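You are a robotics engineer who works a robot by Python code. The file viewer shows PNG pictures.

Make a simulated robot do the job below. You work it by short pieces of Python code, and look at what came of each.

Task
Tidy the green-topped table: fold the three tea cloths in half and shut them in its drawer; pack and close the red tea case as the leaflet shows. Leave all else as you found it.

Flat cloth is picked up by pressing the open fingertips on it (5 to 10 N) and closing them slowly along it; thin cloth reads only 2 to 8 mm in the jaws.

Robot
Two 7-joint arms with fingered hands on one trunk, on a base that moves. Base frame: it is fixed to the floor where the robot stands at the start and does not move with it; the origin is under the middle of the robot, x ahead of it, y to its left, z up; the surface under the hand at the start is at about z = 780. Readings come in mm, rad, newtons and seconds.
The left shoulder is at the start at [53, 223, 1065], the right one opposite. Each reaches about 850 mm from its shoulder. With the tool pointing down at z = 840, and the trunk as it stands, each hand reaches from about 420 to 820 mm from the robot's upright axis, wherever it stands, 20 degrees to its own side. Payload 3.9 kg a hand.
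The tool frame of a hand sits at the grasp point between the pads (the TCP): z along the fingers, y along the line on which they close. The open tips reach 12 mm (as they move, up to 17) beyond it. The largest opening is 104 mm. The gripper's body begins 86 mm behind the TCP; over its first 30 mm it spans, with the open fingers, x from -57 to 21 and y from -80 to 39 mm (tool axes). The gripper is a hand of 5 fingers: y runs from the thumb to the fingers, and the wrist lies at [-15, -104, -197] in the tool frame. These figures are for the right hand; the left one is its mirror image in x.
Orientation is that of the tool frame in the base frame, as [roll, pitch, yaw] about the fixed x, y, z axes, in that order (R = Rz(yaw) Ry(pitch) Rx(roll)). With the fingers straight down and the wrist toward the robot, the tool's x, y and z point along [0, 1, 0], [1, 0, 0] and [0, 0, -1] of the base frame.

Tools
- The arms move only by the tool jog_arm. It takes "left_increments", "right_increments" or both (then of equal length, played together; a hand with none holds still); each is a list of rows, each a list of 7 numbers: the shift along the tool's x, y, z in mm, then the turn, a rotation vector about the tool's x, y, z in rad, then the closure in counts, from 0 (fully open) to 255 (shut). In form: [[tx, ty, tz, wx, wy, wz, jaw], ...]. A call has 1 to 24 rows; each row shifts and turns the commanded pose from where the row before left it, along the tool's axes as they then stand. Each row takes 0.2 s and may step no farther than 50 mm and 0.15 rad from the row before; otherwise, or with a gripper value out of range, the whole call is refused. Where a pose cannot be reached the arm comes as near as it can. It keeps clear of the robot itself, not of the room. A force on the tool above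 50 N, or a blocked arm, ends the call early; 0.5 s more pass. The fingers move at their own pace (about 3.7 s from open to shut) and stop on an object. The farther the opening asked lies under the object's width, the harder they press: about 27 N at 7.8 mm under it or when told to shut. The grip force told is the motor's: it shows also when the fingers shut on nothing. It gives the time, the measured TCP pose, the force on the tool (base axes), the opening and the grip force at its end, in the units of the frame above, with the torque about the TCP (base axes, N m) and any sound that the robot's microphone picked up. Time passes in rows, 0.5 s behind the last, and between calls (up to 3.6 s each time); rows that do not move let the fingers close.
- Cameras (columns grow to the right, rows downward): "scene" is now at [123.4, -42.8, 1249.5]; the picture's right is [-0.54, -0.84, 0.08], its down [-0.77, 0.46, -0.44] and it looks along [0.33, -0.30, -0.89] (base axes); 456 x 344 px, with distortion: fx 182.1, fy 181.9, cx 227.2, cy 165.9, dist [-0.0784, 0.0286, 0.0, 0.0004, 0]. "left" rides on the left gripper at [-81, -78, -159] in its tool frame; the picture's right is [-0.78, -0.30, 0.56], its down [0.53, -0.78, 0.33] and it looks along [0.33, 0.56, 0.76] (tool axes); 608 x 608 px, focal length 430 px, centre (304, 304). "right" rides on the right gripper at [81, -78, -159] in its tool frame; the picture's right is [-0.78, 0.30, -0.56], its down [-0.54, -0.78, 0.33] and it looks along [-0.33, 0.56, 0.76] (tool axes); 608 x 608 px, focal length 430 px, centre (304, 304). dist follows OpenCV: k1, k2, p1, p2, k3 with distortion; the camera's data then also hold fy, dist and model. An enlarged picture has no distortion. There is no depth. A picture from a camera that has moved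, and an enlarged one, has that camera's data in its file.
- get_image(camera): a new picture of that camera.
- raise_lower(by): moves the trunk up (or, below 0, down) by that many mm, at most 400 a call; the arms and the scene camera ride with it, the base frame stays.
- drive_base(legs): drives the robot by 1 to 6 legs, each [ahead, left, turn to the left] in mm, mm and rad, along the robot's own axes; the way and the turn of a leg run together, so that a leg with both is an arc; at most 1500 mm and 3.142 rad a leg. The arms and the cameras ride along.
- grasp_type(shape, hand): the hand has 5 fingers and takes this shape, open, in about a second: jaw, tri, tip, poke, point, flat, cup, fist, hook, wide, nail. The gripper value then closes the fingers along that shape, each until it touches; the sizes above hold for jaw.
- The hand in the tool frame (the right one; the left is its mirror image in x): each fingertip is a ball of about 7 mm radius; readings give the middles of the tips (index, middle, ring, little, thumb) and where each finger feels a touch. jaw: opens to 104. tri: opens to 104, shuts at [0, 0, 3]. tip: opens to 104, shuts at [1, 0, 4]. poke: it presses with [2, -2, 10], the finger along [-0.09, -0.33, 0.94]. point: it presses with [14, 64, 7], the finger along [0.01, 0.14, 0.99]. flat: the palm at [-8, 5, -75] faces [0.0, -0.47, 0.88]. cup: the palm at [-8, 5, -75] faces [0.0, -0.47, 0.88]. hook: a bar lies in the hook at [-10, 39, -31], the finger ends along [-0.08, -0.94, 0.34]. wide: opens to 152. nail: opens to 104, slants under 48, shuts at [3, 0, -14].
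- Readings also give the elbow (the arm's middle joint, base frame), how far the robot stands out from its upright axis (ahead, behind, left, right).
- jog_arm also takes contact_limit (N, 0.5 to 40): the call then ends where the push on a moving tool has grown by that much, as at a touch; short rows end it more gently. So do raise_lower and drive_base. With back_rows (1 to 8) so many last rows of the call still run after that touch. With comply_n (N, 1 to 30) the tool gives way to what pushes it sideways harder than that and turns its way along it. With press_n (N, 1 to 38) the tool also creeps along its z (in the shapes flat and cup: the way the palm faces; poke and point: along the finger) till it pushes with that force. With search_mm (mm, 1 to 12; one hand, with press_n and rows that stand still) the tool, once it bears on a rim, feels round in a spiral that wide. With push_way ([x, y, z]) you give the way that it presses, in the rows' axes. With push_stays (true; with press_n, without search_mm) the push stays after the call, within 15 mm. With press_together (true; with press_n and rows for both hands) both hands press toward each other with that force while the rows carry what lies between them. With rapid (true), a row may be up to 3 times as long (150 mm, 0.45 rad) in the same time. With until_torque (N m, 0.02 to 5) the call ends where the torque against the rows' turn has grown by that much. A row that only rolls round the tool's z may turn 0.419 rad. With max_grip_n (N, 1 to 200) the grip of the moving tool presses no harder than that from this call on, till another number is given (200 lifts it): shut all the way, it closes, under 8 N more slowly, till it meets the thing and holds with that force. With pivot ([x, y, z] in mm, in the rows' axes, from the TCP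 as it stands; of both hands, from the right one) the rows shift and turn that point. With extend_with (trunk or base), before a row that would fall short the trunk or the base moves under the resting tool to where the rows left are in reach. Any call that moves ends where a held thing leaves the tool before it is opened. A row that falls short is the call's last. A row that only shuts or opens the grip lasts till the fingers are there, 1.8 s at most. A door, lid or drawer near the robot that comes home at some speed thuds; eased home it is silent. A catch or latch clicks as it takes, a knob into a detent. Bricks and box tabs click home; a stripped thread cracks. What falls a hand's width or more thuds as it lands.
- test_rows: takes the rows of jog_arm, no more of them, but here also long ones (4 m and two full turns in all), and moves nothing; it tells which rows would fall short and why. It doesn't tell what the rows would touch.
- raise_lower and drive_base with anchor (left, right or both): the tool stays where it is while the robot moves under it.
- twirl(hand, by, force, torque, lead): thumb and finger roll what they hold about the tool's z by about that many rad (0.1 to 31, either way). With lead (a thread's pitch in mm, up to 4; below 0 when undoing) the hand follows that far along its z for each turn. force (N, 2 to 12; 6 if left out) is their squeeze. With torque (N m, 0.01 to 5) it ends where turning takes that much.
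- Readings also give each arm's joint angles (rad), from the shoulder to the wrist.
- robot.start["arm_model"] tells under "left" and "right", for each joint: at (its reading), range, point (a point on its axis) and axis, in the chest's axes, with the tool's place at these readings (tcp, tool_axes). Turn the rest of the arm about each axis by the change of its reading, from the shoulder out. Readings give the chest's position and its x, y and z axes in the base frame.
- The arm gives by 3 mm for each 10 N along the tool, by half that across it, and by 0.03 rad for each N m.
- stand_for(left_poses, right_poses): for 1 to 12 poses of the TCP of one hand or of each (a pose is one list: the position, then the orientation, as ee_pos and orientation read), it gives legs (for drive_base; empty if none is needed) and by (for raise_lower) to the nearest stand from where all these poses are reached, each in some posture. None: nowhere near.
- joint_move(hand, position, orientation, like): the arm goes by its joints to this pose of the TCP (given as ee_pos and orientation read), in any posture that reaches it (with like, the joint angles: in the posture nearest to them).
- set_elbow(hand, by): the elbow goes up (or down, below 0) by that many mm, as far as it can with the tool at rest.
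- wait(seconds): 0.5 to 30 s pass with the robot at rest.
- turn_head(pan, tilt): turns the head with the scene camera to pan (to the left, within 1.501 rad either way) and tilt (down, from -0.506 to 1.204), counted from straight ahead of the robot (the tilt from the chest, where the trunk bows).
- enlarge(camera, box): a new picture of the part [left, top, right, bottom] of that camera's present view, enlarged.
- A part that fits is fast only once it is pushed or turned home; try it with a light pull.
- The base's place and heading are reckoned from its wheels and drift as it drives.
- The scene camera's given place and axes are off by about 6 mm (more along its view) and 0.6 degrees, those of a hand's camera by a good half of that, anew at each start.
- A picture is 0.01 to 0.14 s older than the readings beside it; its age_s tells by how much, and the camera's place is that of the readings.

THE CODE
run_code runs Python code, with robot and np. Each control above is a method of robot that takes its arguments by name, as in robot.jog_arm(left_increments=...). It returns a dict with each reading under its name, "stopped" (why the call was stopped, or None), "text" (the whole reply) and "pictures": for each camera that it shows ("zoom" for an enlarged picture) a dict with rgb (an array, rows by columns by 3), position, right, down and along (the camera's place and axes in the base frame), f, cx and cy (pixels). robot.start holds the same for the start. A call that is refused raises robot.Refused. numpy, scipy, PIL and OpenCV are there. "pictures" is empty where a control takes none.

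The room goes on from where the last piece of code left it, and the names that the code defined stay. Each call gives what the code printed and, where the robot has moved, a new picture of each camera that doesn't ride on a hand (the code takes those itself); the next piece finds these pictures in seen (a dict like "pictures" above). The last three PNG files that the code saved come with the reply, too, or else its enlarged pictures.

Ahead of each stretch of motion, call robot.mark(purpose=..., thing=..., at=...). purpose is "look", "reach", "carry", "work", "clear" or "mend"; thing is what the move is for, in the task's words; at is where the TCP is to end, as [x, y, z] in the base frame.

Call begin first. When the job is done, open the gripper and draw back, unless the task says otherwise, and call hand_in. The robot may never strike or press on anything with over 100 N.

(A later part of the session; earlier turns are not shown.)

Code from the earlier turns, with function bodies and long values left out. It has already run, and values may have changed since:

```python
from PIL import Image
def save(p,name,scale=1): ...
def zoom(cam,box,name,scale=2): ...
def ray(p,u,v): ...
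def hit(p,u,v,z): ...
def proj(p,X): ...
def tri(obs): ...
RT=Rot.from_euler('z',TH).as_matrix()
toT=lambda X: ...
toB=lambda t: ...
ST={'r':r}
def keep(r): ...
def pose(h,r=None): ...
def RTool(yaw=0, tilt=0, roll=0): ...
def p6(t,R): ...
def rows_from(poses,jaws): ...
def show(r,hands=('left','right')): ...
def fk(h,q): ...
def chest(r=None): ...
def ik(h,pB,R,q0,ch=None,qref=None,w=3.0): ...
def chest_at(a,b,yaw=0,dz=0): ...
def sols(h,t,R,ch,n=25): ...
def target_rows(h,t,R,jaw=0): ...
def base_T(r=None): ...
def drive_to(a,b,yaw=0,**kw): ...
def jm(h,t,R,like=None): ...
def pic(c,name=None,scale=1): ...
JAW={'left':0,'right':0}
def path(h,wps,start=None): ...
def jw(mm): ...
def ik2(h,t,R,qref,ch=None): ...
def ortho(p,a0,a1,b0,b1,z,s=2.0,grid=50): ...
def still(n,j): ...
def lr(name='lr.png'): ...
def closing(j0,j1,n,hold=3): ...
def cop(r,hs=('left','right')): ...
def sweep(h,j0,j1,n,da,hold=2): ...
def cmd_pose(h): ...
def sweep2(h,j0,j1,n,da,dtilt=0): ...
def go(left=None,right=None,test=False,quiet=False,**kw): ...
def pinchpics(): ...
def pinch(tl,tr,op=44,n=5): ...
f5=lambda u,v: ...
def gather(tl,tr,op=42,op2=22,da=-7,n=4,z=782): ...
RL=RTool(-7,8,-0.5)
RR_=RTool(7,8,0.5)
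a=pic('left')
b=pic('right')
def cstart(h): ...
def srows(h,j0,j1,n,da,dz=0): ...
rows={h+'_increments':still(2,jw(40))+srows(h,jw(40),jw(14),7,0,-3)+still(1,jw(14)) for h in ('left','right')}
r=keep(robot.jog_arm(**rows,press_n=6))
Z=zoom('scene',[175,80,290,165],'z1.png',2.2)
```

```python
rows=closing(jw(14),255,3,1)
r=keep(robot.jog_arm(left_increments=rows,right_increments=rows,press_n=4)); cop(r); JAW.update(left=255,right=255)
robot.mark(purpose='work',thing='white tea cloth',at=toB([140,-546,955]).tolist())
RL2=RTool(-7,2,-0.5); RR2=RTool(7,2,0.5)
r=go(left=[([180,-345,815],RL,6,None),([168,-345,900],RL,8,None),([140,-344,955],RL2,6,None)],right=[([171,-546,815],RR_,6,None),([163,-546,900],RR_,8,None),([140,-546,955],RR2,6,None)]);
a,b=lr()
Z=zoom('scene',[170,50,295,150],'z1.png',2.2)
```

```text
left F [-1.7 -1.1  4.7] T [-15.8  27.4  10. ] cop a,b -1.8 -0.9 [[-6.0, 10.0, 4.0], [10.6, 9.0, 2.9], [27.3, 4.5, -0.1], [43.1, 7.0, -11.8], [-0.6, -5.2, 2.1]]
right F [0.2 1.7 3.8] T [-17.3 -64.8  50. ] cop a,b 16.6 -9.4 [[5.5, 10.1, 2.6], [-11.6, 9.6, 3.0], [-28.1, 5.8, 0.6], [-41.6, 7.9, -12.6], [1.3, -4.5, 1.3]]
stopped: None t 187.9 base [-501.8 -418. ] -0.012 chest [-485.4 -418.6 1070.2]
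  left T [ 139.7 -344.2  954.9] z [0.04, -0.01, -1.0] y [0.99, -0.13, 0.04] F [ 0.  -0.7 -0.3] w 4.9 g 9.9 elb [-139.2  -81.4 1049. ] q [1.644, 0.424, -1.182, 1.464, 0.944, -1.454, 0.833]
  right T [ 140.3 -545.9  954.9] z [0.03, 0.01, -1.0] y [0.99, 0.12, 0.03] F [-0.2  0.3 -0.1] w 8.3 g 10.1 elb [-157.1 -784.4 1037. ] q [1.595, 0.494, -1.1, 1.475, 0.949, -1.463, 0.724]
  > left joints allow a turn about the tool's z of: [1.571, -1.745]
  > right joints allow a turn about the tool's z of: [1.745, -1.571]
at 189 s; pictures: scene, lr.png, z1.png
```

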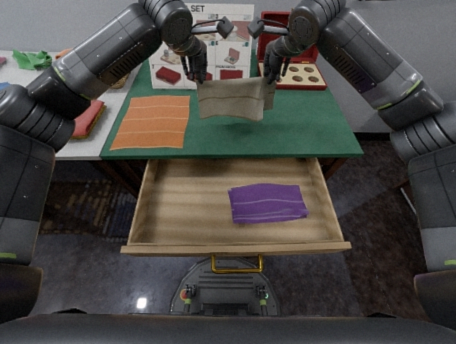

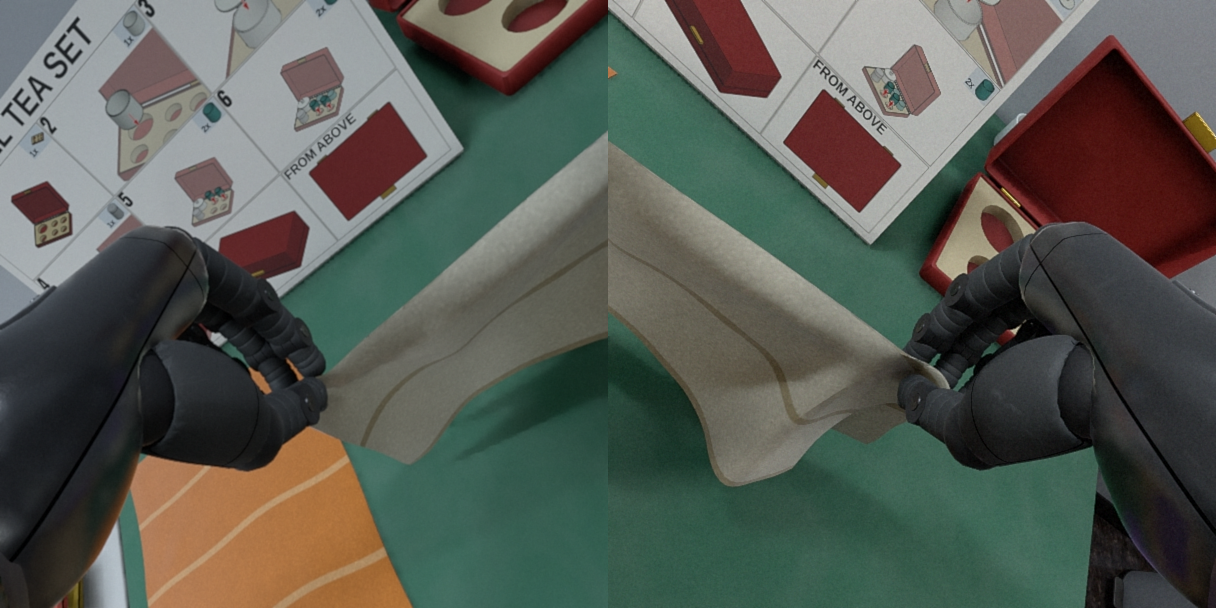

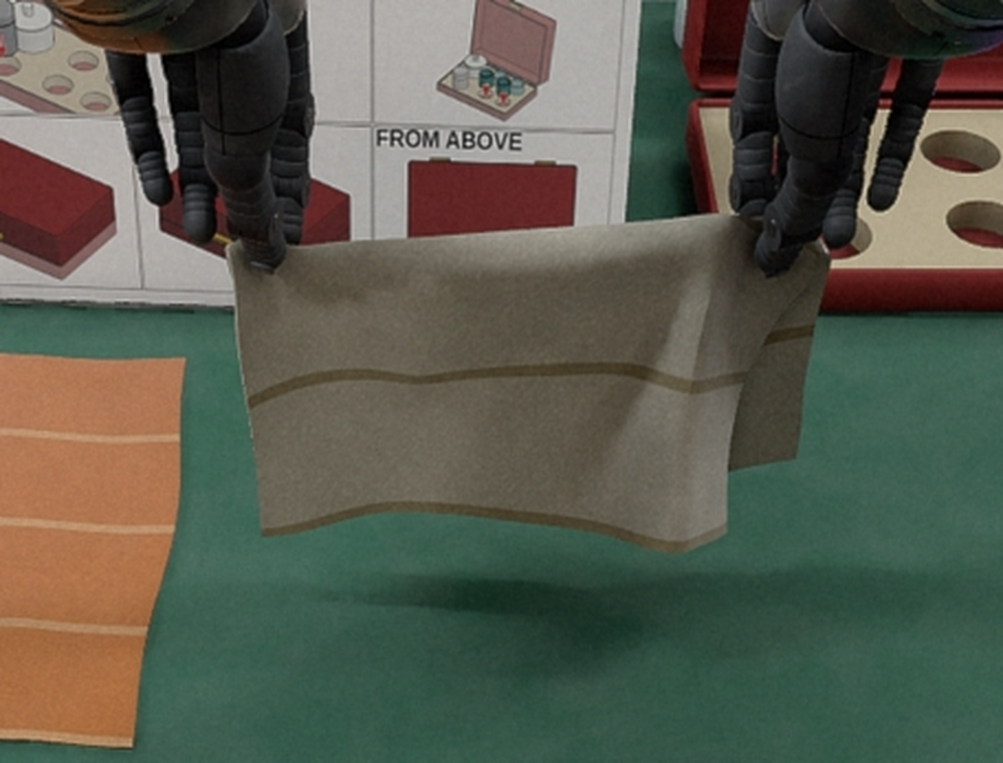

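```python
robot.mark(purpose='carry',thing='white tea cloth',at=toB([-70,-430,696]).tolist())
r=drive_to(-612,-345); show(r)
RL,RR_=RL2,RR2
r=go(left=[([-100,-240,945],RL,8,None),([-205,-226,900],RL,8,None),([-215,-226,860],RL,4,None)],right=[([-100,-444,945],RR_,8,None),([-205,-432,900],RR_,8,None),([-215,-432,860],RR_,4,None)])
a,b=lr()
Z=zoom('scene',[150,130,310,260],'z1.png',2.2)
Image.fromarray(np.hstack([ortho(p,-300,20,-500,-120,743,1.5) for p in (a,b,Z)])).save('o.png')
```

```text
stopped: None t 191.5 base [-604.8 -348.5] 0.002 chest [-592.6 -347.4 1070.1]
  left T [  31.6 -263.7  954.9] z [0.03, -0.01, -1.0] y [0.99, -0.11, 0.03] F [-0.  -0.8  0.1] w 4.9 g 10.0 elb [-251.5   -6.4 1050. ] q [1.648, 0.422, -1.182, 1.456, 0.948, -1.457, 0.827]
  right T [  35.2 -465.7  954.4] z [0.03, 0.01, -1.0] y [0.99, 0.13, 0.03] F [-0.1  0.2  0.2] w 8.3 g 10.1 elb [-260.2 -709.6 1037. ] q [1.593, 0.494, -1.098, 1.477, 0.949, -1.459, 0.726]
stopped: None t 196.3 base [-604.8 -348.6] 0.002 chest [-595.  -346.8 1070.8]
  left T [-216.  -225.6  860.4] z [0.03, -0.01, -1.0] y [0.99, -0.12, 0.03] F [-0.  -1.7  0.2] w 4.9 g 10.9 elb [-329.4   99.1  988. ] q [1.363, 0.803, -1.246, 2.484, 0.782, -1.703, 1.381]
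  right T [-215.9 -431.5  860.9] z [0.03, 0.01, -1.0] y [0.99, 0.13, 0.03] F [-0.1  1.3  0. ] w 8.3 g 10.5 elb [-297.7 -756.1  984. ] q [1.393, 0.663, -1.288, 2.442, 0.763, -1.775, 1.449]
  > left joints allow a turn about the tool's z of: [4.363, -1.396]
  > right joints allow a turn about the tool's z of: [1.396, -4.538]
at 196 s; pictures: scene, lr.png, z1.png, o.png
```

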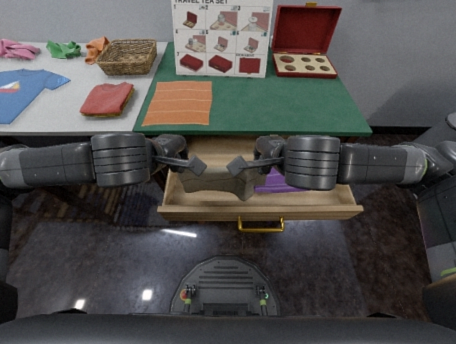

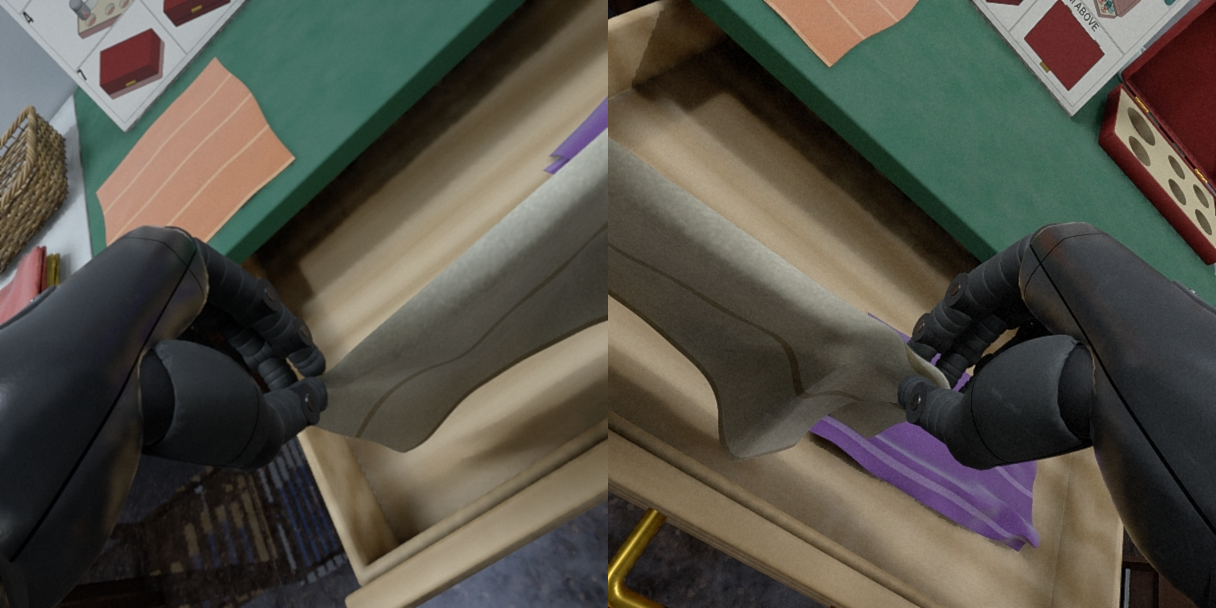

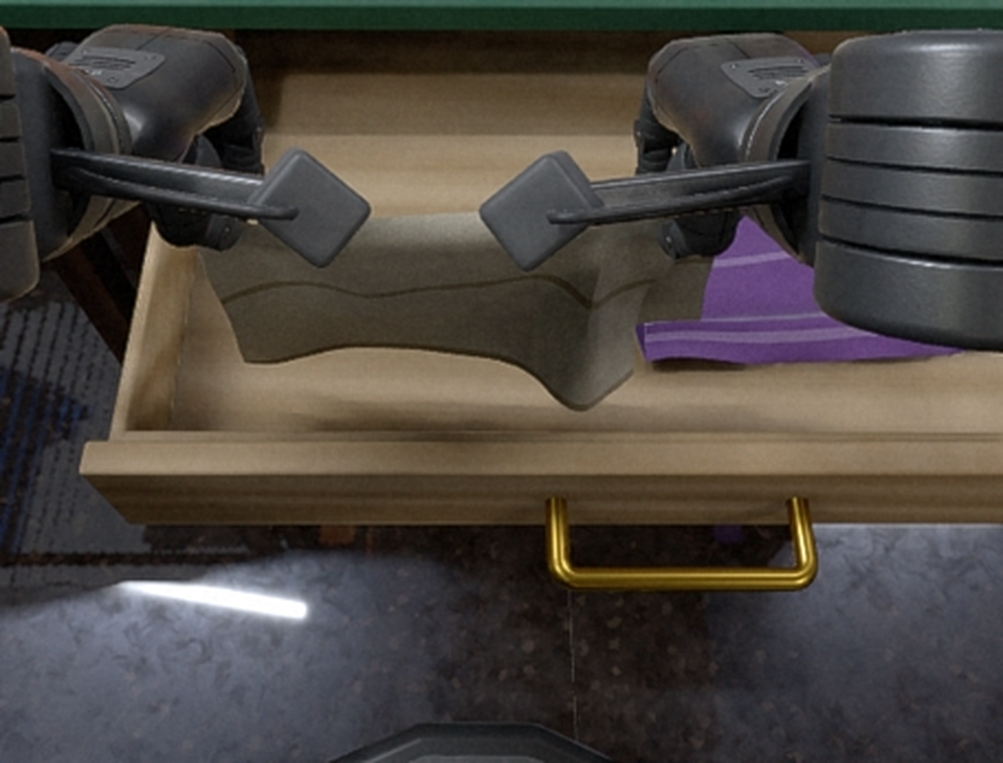

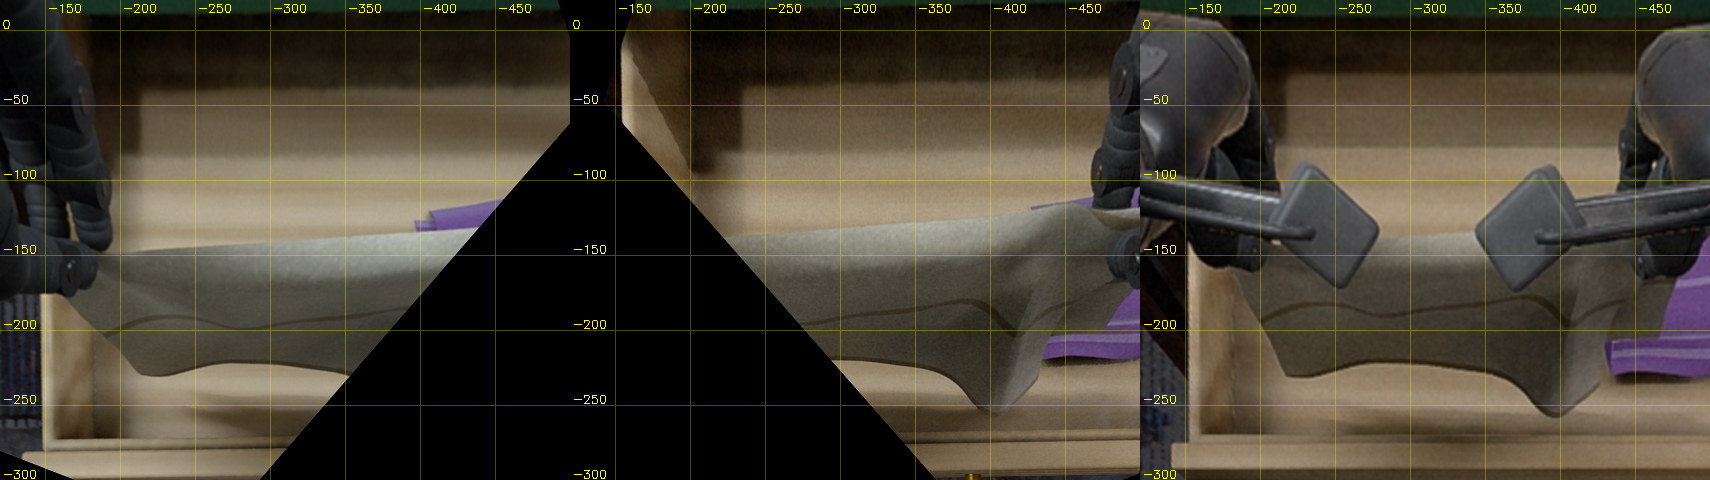

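```python
bl,br=-223,-424
r=go(left=[([-216,bl,824],RL,4,None),([-186,bl,802],RL,4,None),([-140,bl,764],RL,5,None),([-98,bl,722],RL,5,None),([-74,bl,697],RL,5,None)],right=[([-216,br,820],RR_,4,None),([-186,br,798],RR_,4,None),([-142,br,762],RR_,5,None),([-102,br,722],RR_,5,None),([-80,br,699],RR_,5,None)])
a,b=lr()
Z=zoom('scene',[150,130,310,260],'z1.png',2.2)
Image.fromarray(np.hstack([ortho(p,-300,20,-500,-120,682,1.5) for p in (a,b,Z)])).save('o.png')
```

```text
stopped: None t 201.7 base [-604.8 -348.6] 0.002 chest [-594.  -346.9 1070.3]
  left T [ -74.4 -223.3  697.1] z [0.03, -0.01, -1.0] y [0.99, -0.13, 0.03] F [-0.4 -0.3  0.3] w 4.7 g 10.1 elb [-330.6   70.2  928. ] q [1.162, 0.689, -1.412, 1.827, 0.494, -1.141, 1.161]
  right T [ -79.7 -424.5  698.9] z [0.04, 0.01, -1.0] y [0.99, 0.12, 0.04] F [-0.2 -0.1  0.1] w 8.3 g 10.0 elb [-305.6 -732.2  928. ] q [1.211, 0.581, -1.484, 1.813, 0.464, -1.216, 1.269]
  > left joints allow a turn about the tool's z of: [3.491, -2.269]
  > right joints allow a turn about the tool's z of: [2.094, -3.491]
at 202 s; pictures: scene, lr.png, z1.png, o.png
```

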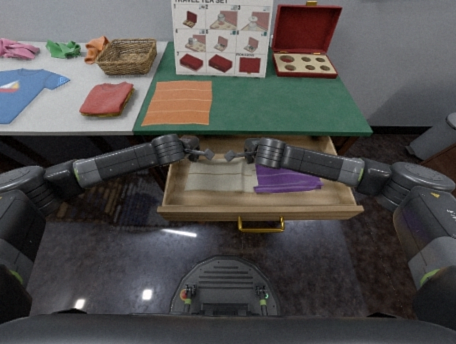

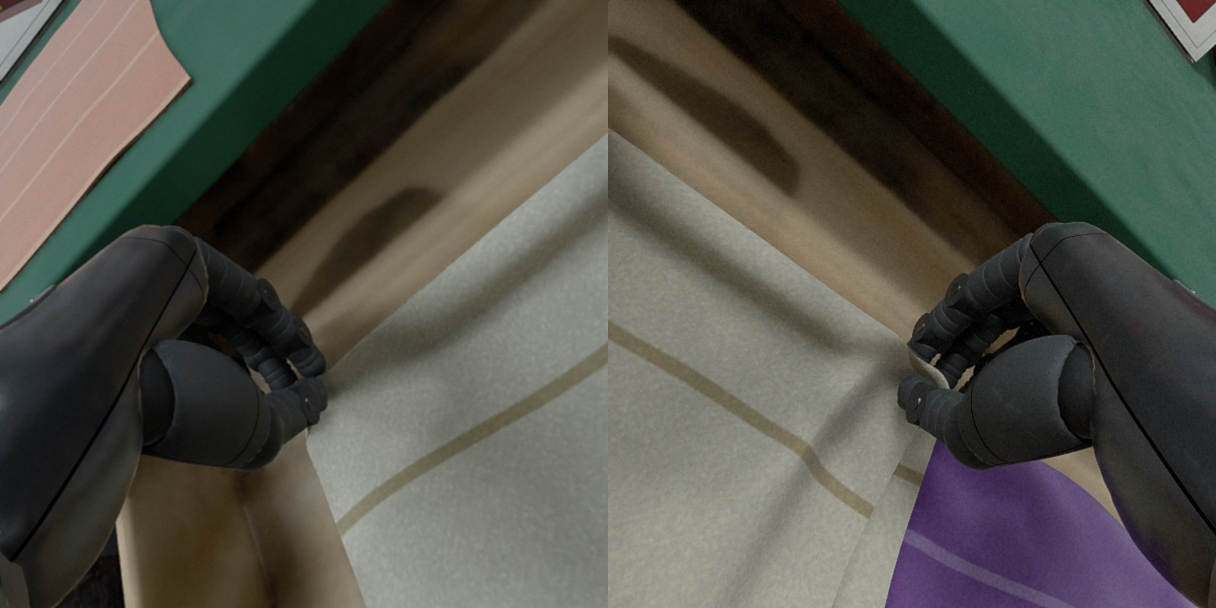

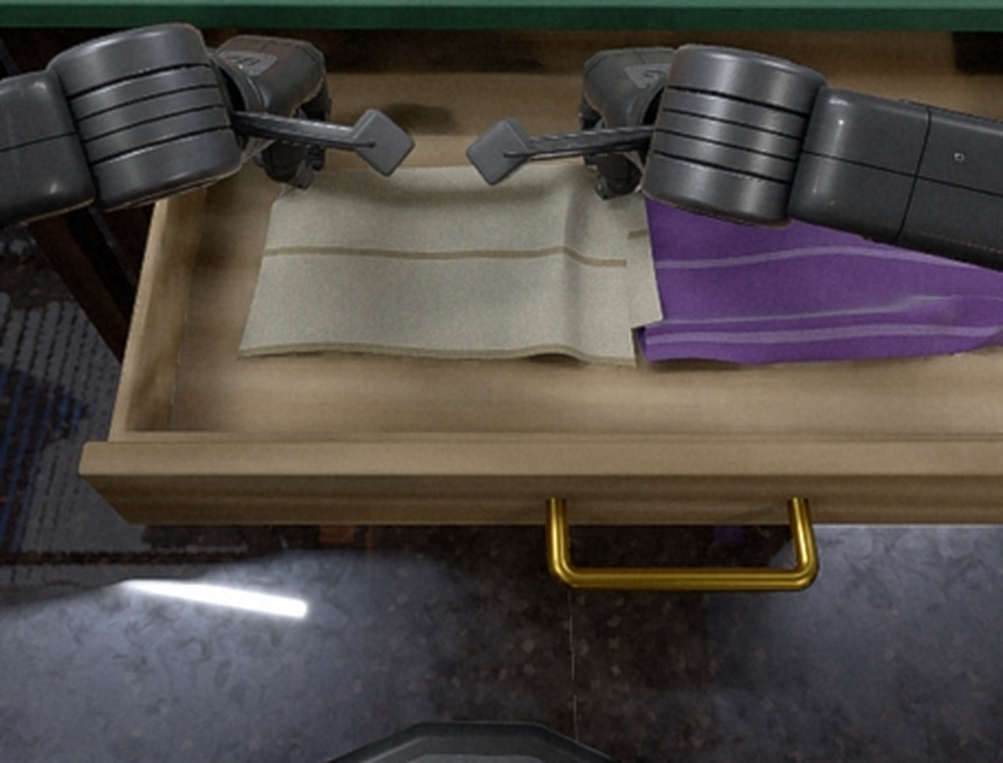

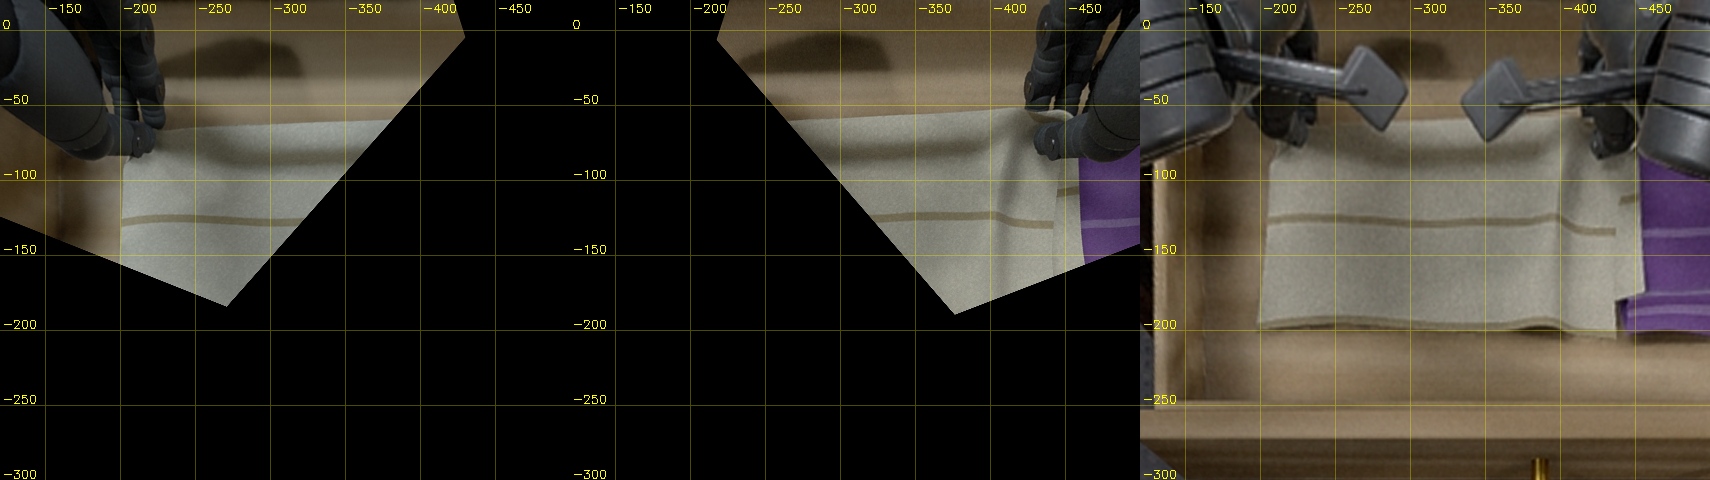

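```python
robot.mark(purpose='clear',thing='white tea cloth',at=toB([-90,br,850]).tolist())
r=go(left=[(None,None,1,jw(36)),([-78,bl,725],RL,4,None),([-90,bl,800],RL,5,None),([-60,bl+20,850],RL,5,None)],right=[(None,None,1,jw(36)),([-82,br,727],RR_,4,None),([-92,br,800],RR_,5,None),([-60,br+20,850],RR_,5,None)])
Z=zoom('scene',[175,140,285,215],'z1.png',2.4)
Image.fromarray(ortho(Z,-260,20,-520,-140,682,2.5,grid=50)).save('o.png')
```

```text
stopped: None t 206.1 base [-604.8 -348.6] 0.002 chest [-594.  -346.7 1070.7]
  left T [ -60.2 -202.1  850.2] z [0.03, -0.01, -1.0] y [0.99, -0.12, 0.03] F [-0.3 -0.1  0.1] w 33.5 g 0.1 elb [-317.    88.4  996. ] q [1.412, 0.759, -1.25, 1.939, 0.829, -1.368, 1.018]
  right T [ -59.8 -404.1  849.7] z [0.04, 0.01, -1.0] y [0.99, 0.12, 0.04] F [-0.1 -0.4  0.6] w 36.7 g 0.2 elb [-270.2 -715.7  996. ] q [1.461, 0.522, -1.321, 1.861, 0.763, -1.463, 1.161]
  > left joints allow a turn about the tool's z of: [3.491, -2.269]
  > right joints allow a turn about the tool's z of: [2.269, -3.491]
at 206 s; pictures: scene, z1.png, o.png
```

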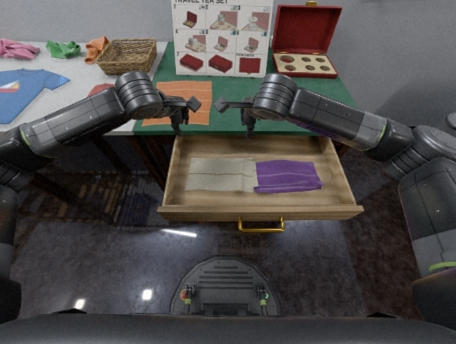

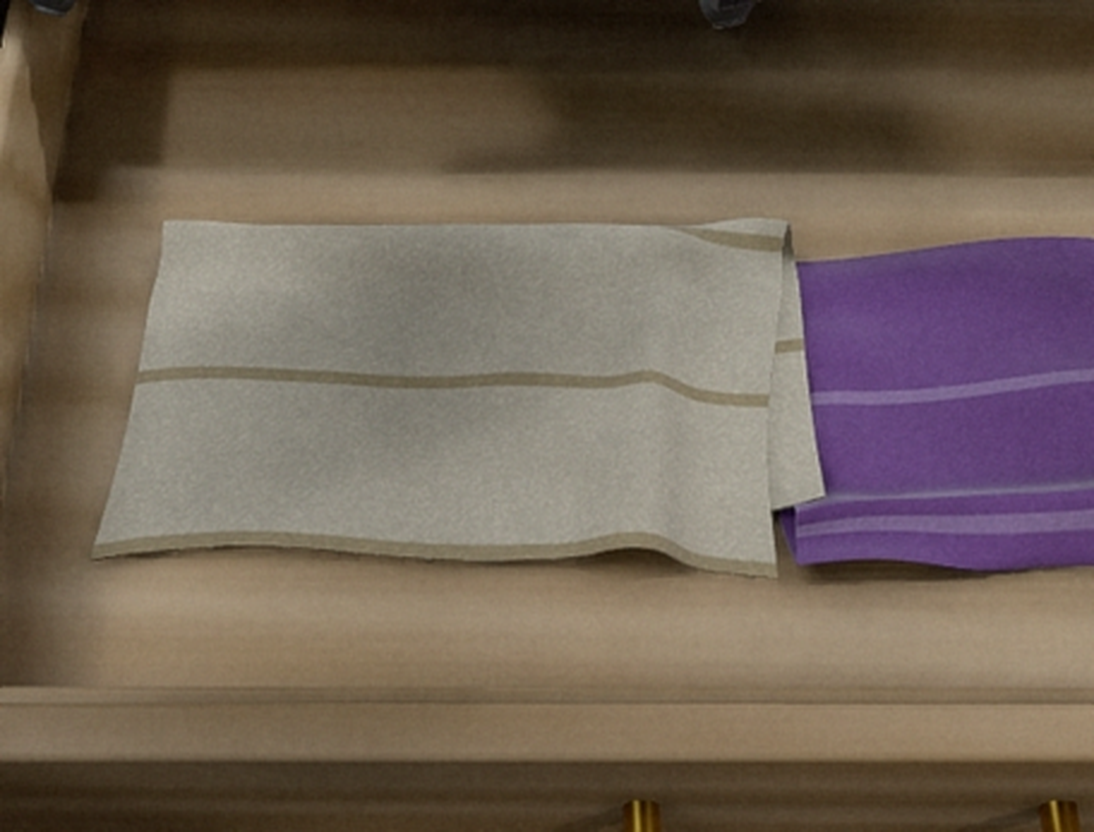

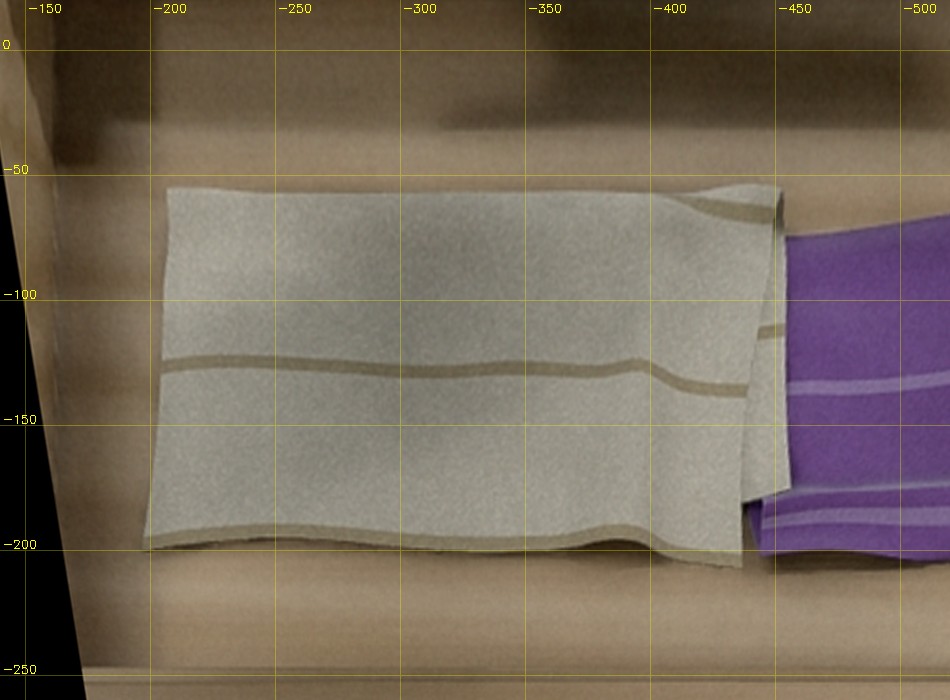

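```python
robot.mark(purpose='reach',thing='orange tea cloth',at=toB([175,-252,798]).tolist())
r=drive_to(-503,-190); show(r)
RL=RTool(-7,8,-0.5); RR_=RTool(7,8,0.5)
r=go(left=[([172,-56,822],RL,9,jw(40))],right=[([172,-252,822],RR_,9,jw(40))])
a=pic('left');b=pic('right');Z=zoom('scene',[160,80,275,165],'z1.png',2.2)
Image.fromarray(np.hstack([ortho(p,-20,340,-320,0,782,1.8) for p in (a,b,Z)])).save('o.png')
Image.fromarray(np.hstack([a['rgb'],b['rgb']])).save('lr.png')
```

```text
stopped: None t 208.3 base [-512.1 -185.6] -0.002 chest [-494.6 -186.8 1070.7]
  left T [ 39.7 -44.8 850. ] z [0.03, -0.01, -1.0] y [0.99, -0.12, 0.03] F [-0.2 -0.1  0.2] w 33.5 g 0.0 elb [-215.8  246.9  995. ] q [1.41, 0.759, -1.25, 1.939, 0.827, -1.368, 1.018]
  right T [  39.5 -246.8  850.1] z [0.03, 0.01, -1.0] y [0.99, 0.12, 0.03] F [-0.2 -0.6  0.2] w 36.7 g 0.0 elb [-173.  -557.9  996. ] q [1.463, 0.522, -1.319, 1.857, 0.77, -1.461, 1.154]
stopped: None t 210.6 base [-512.1 -185.6] -0.002 chest [-493.7 -186.8 1071. ]
  left T [172.2 -56.3 821.5] z [0.13, -0.03, -0.99] y [0.98, -0.12, 0.14] F [-0.2  0.1  0. ] w 37.7 g 0.1 elb [-176.4  184.6  983. ] q [1.41, 0.532, -1.269, 1.41, 0.744, -1.075, 0.824]
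  right T [ 172.3 -252.4  822.3] z [0.13, 0.02, -0.99] y [0.98, 0.12, 0.14] F [-0.2 -0.9  0.1] w 40.0 g 0.1 elb [-156.7 -512.7  988. ] q [1.452, 0.375, -1.33, 1.34, 0.698, -1.117, 0.923]
  > left joints allow a turn about the tool's z of: [1.571, -1.745]
  > right joints allow a turn about the tool's z of: [1.571, -1.396]
at 211 s; pictures: scene, z1.png, o.png, lr.png
```

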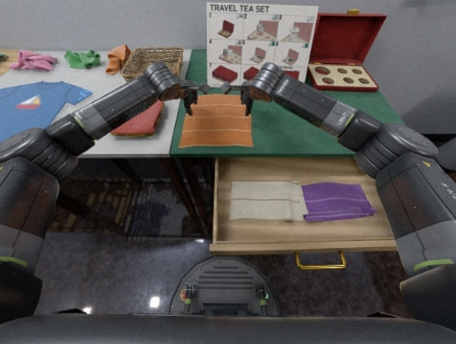

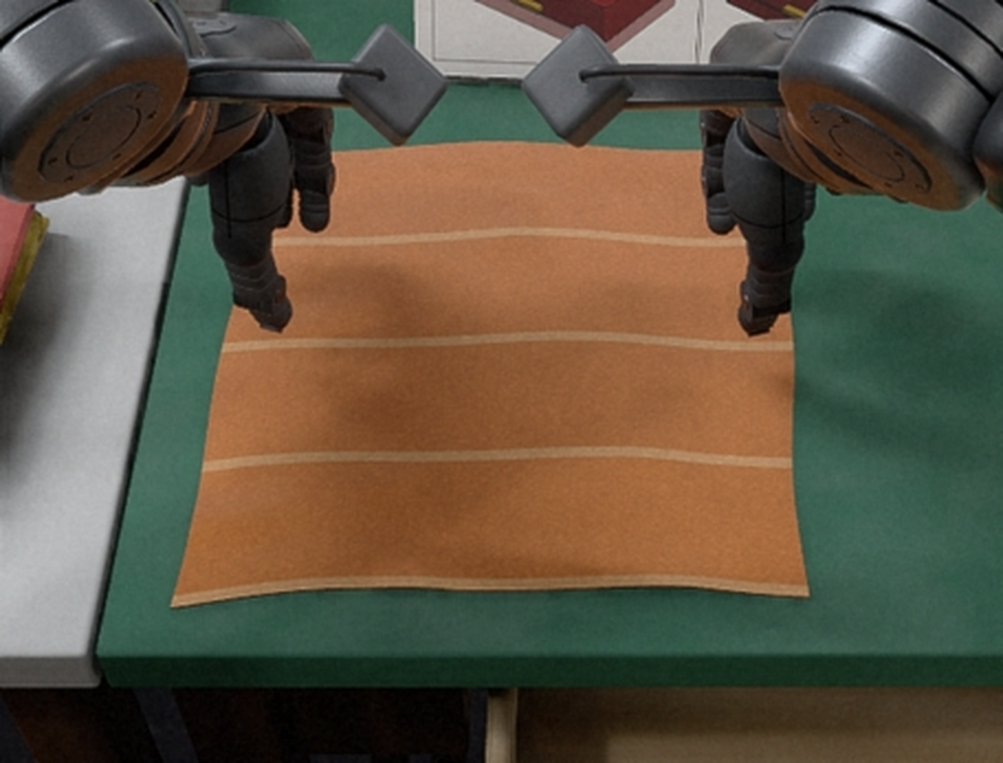

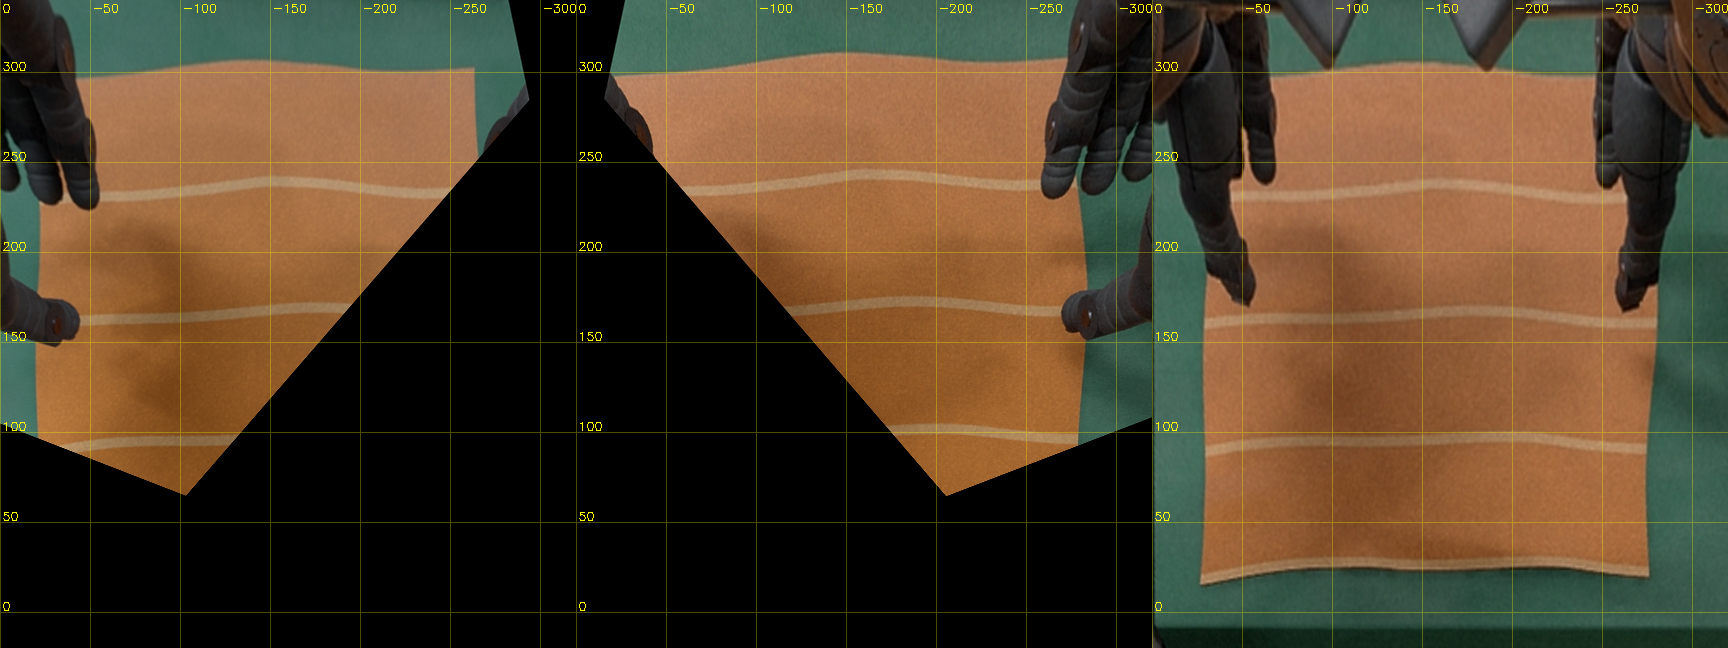

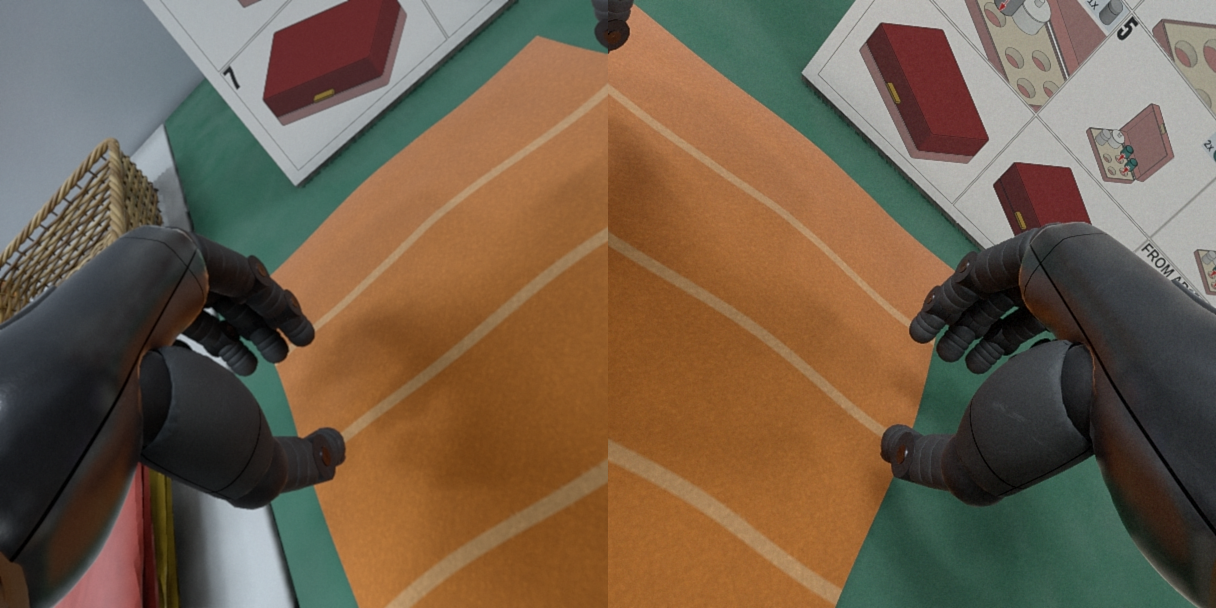

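```python
robot.mark(purpose='work',thing='orange tea cloth',at=toB([177,-252,793]).tolist())
go(left=[([162,-51,798],RL,4,None)],right=[([160,-252,798],RR_,4,None)],quiet=True)
rows={h+'_increments':still(5,jw(40))+srows(h,jw(40),jw(40),6,17) for h in ('left','right')}
r=keep(robot.jog_arm(**rows,press_n=7,max_grip_n=10)); show(r); cop(r)
pinchpics()
Z=zoom('scene',[160,80,275,165],'z1.png',2.2)
```

```text
stopped: None t 214.8 base [-512.  -185.6] -0.002 chest [-495.  -186.8 1070.9]
  left T [179.  -51.4 796. ] z [0.13, -0.03, -0.99] y [0.98, -0.12, 0.14] F [-3.3  0.1  3.9] w 36.4 g 0.1 elb [-178.6  180.   970. ] q [1.368, 0.517, -1.269, 1.351, 0.719, -1.014, 0.803]
  right T [ 177.4 -251.1  795.8] z [0.14, 0.03, -0.99] y [0.98, 0.12, 0.14] F [-1.7 -0.5  2. ] w 37.7 g 0.1 elb [-158.9 -507.   973. ] q [1.403, 0.358, -1.33, 1.288, 0.661, -1.054, 0.92]
  > left joints allow a turn about the tool's z of: [1.396, -1.571]
  > right joints allow a turn about the tool's z of: [1.396, -1.396]
left F [-3.3  0.1  3.9] T [ 19.1 106.   20. ] cop a,b -17.9 4.5 [[-6.2, 27.0, 3.7], [10.3, 27.7, 3.3], [28.7, 28.3, -0.1], [43.2, 30.5, -13.3], [-1.3, -25.1, 3.2]]
right F [-1.7 -0.5  2. ] T [15.6 23.6 10. ] cop a,b -2.2 10.3 [[5.7, 27.2, 3.7], [-12.2, 27.1, 4.0], [-27.8, 28.0, 0.1], [-43.7, 28.7, -11.7], [0.8, -22.9, 2.9]]
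at 215 s; pictures: scene, lr.png, z1.png
```

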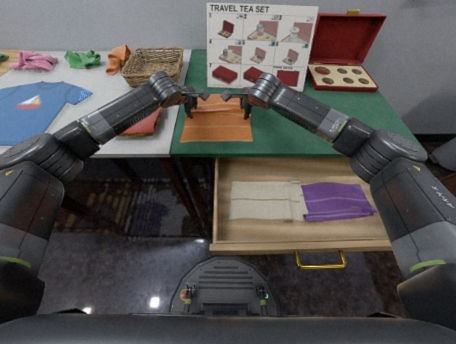

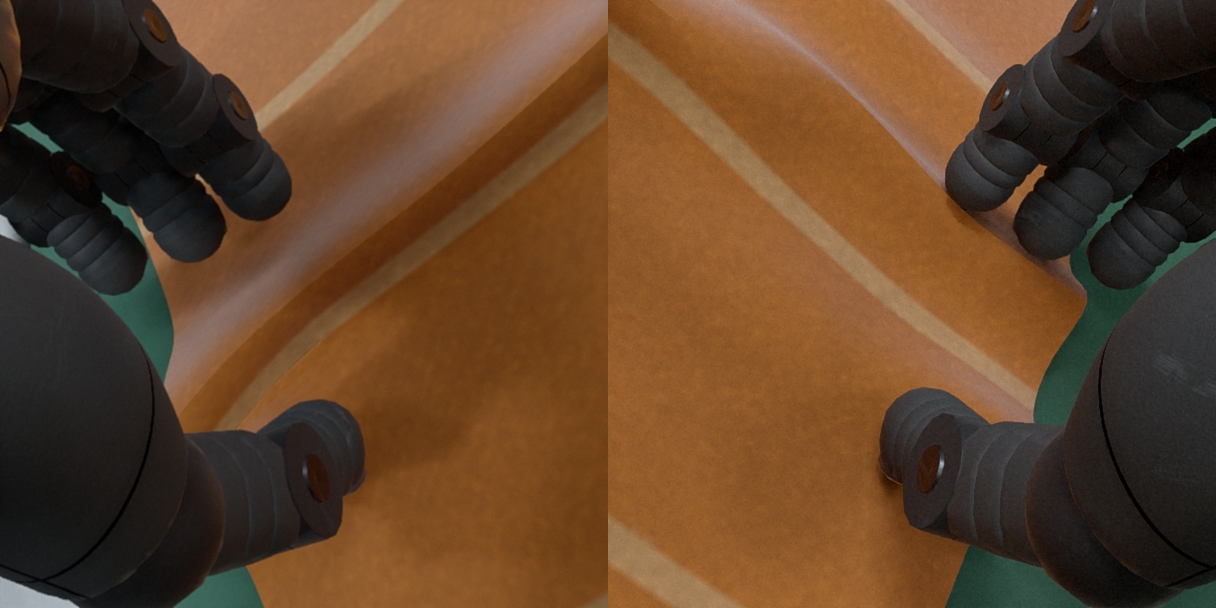

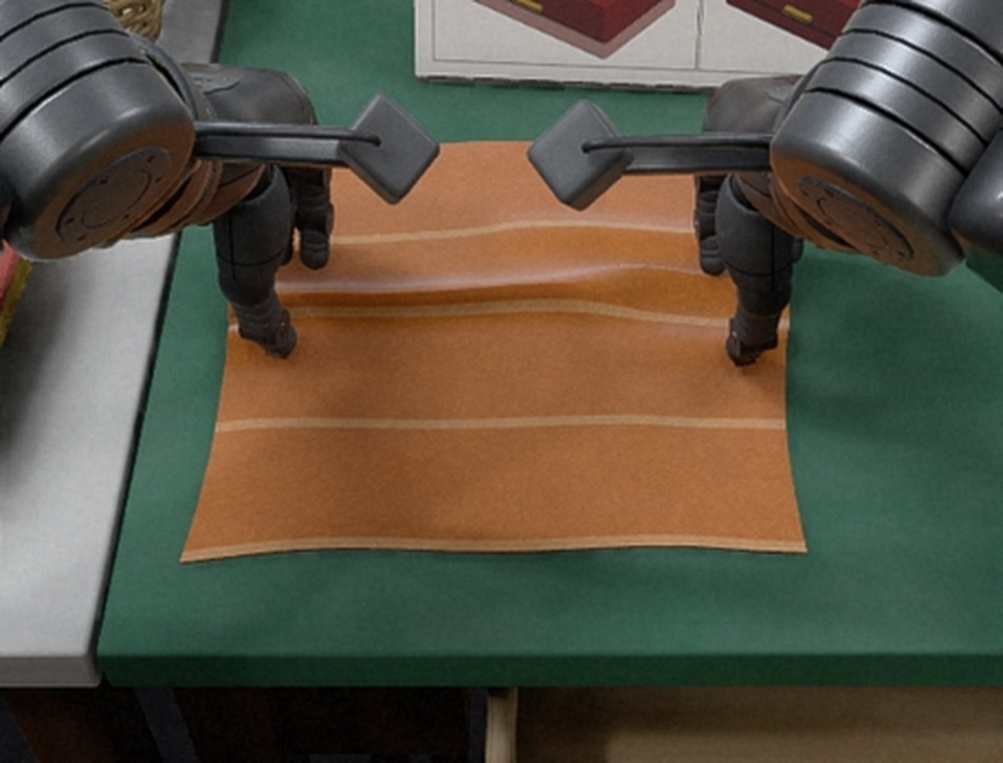

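```python
rows={h+'_increments':still(1,jw(40))+srows(h,jw(40),jw(24),4,-5,-2.5)+still(1,jw(24)) for h in ('left','right')}
r=keep(robot.jog_arm(**rows,press_n=6)); show(r); cop(r); JAW.update(left=jw(24),right=jw(24))
pinchpics()
Z=zoom('scene',[160,80,275,165],'z1.png',2.2)
```

```text
stopped: None t 216.8 base [-512.1 -185.6] -0.002 chest [-494.8 -186.7 1071.1]
  left T [174.7 -51.  790.8] z [0.14, -0.02, -0.99] y [0.98, -0.12, 0.14] F [-0.5  0.2  2.2] w 20.8 g 3.5 elb [-181.3  183.6  967. ] q [1.353, 0.527, -1.271, 1.375, 0.698, -1.012, 0.822]
  right T [ 173.8 -251.   790.9] z [0.14, 0.03, -0.99] y [0.98, 0.12, 0.15] F [ 0.2 -0.6  5.4] w 22.9 g 2.7 elb [-160.5 -509.4  969. ] q [1.389, 0.365, -1.332, 1.309, 0.641, -1.054, 0.937]
  > left joints allow a turn about the tool's z of: [1.396, -1.745]
  > right joints allow a turn about the tool's z of: [1.396, -1.396]
left F [-0.5  0.2  2.2] T [ -5.8 -21.6 -10. ] cop a,b 12.1 -3.7 [[-6.2, 12.9, 3.6], [10.6, 16.8, 2.9], [26.5, 14.8, -0.4], [43.7, 16.3, -13.6], [-1.2, -8.2, 0.5]]
right F [ 0.2 -0.6  5.4] T [ 47.2 -31.1  30. ] cop a,b 5.3 9.9 [[6.3, 15.9, 3.4], [-11.1, 17.5, 2.6], [-28.0, 15.5, 0.8], [-42.3, 17.2, -13.0], [1.5, -8.2, -0.4]]
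at 217 s; pictures: scene, lr.png, z1.png
```

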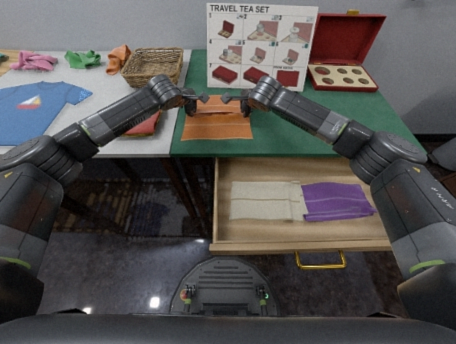

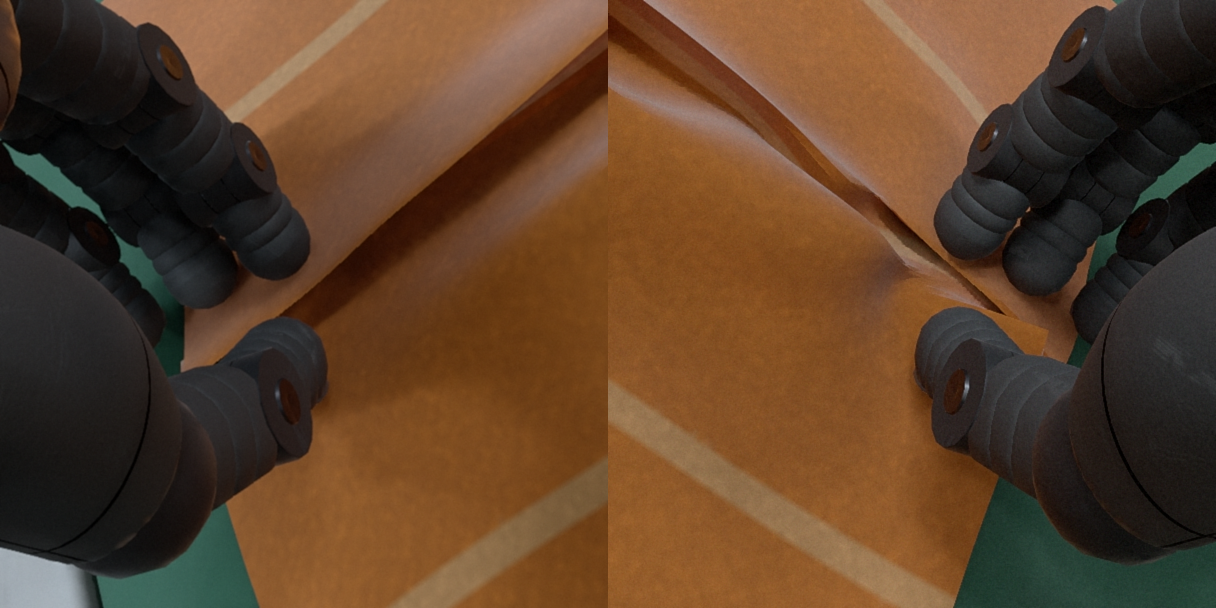

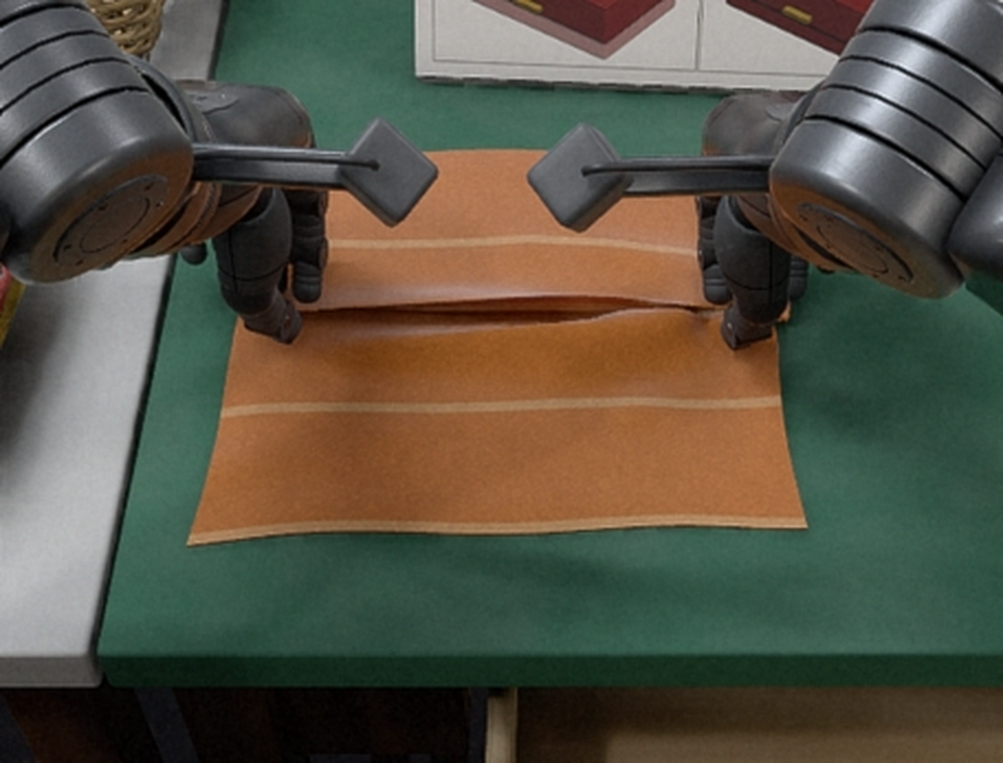

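```python
rows={h+'_increments':still(2,jw(24))+srows(h,jw(24),jw(8),4,0,-0.5)+still(2,255) for h in ('left','right')}
r=keep(robot.jog_arm(**rows,press_n=5)); show(r); cop(r); JAW.update(left=255,right=255)
pinchpics()
Z=zoom('scene',[160,80,275,165],'z1.png',2.2)
```

```text
stopped: None t 219.7 base [-512.  -185.6] -0.002 chest [-495.  -186.8 1071.1]
  left T [175.7 -51.9 790.9] z [0.15, -0.03, -0.99] y [0.98, -0.12, 0.15] F [ 1.5 -0.9  5.2] w 6.5 g 9.7 elb [-181.3  183.6  966. ] q [1.349, 0.525, -1.269, 1.374, 0.691, -1.005, 0.824]
  right T [ 173.7 -251.1  791.1] z [0.15, 0.03, -0.99] y [0.98, 0.12, 0.15] F [-0.3  0.1  5.5] w 12.7 g 9.8 elb [-160.3 -510.4  969. ] q [1.389, 0.367, -1.33, 1.309, 0.639, -1.052, 0.937]
  > left_mean force: [0.8, -0.85, 5.57]
  > right_mean force: [0.45, 0.22, 4.6]
  > left joints allow a turn about the tool's z of: [1.396, -1.745]
  > right joints allow a turn about the tool's z of: [1.396, -1.396]
left F [ 1.5 -0.9  5.2] T [  8.  -39.2 -10. ] cop a,b 4.3 3.5 [[-6.1, 7.1, 3.3], [11.2, 11.1, 3.0], [26.7, 6.8, 0.7], [42.0, 8.6, -11.7], [-1.1, -2.3, -0.6]]
right F [-0.3  0.1  5.5] T [ 17.8 -37.2  50. ] cop a,b 7.4 3.0 [[6.0, 12.1, 3.5], [-10.6, 13.3, 3.4], [-28.7, 10.8, 0.4], [-43.2, 12.2, -11.4], [1.1, -1.7, -0.5]]
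at 220 s; pictures: scene, lr.png, z1.png
```

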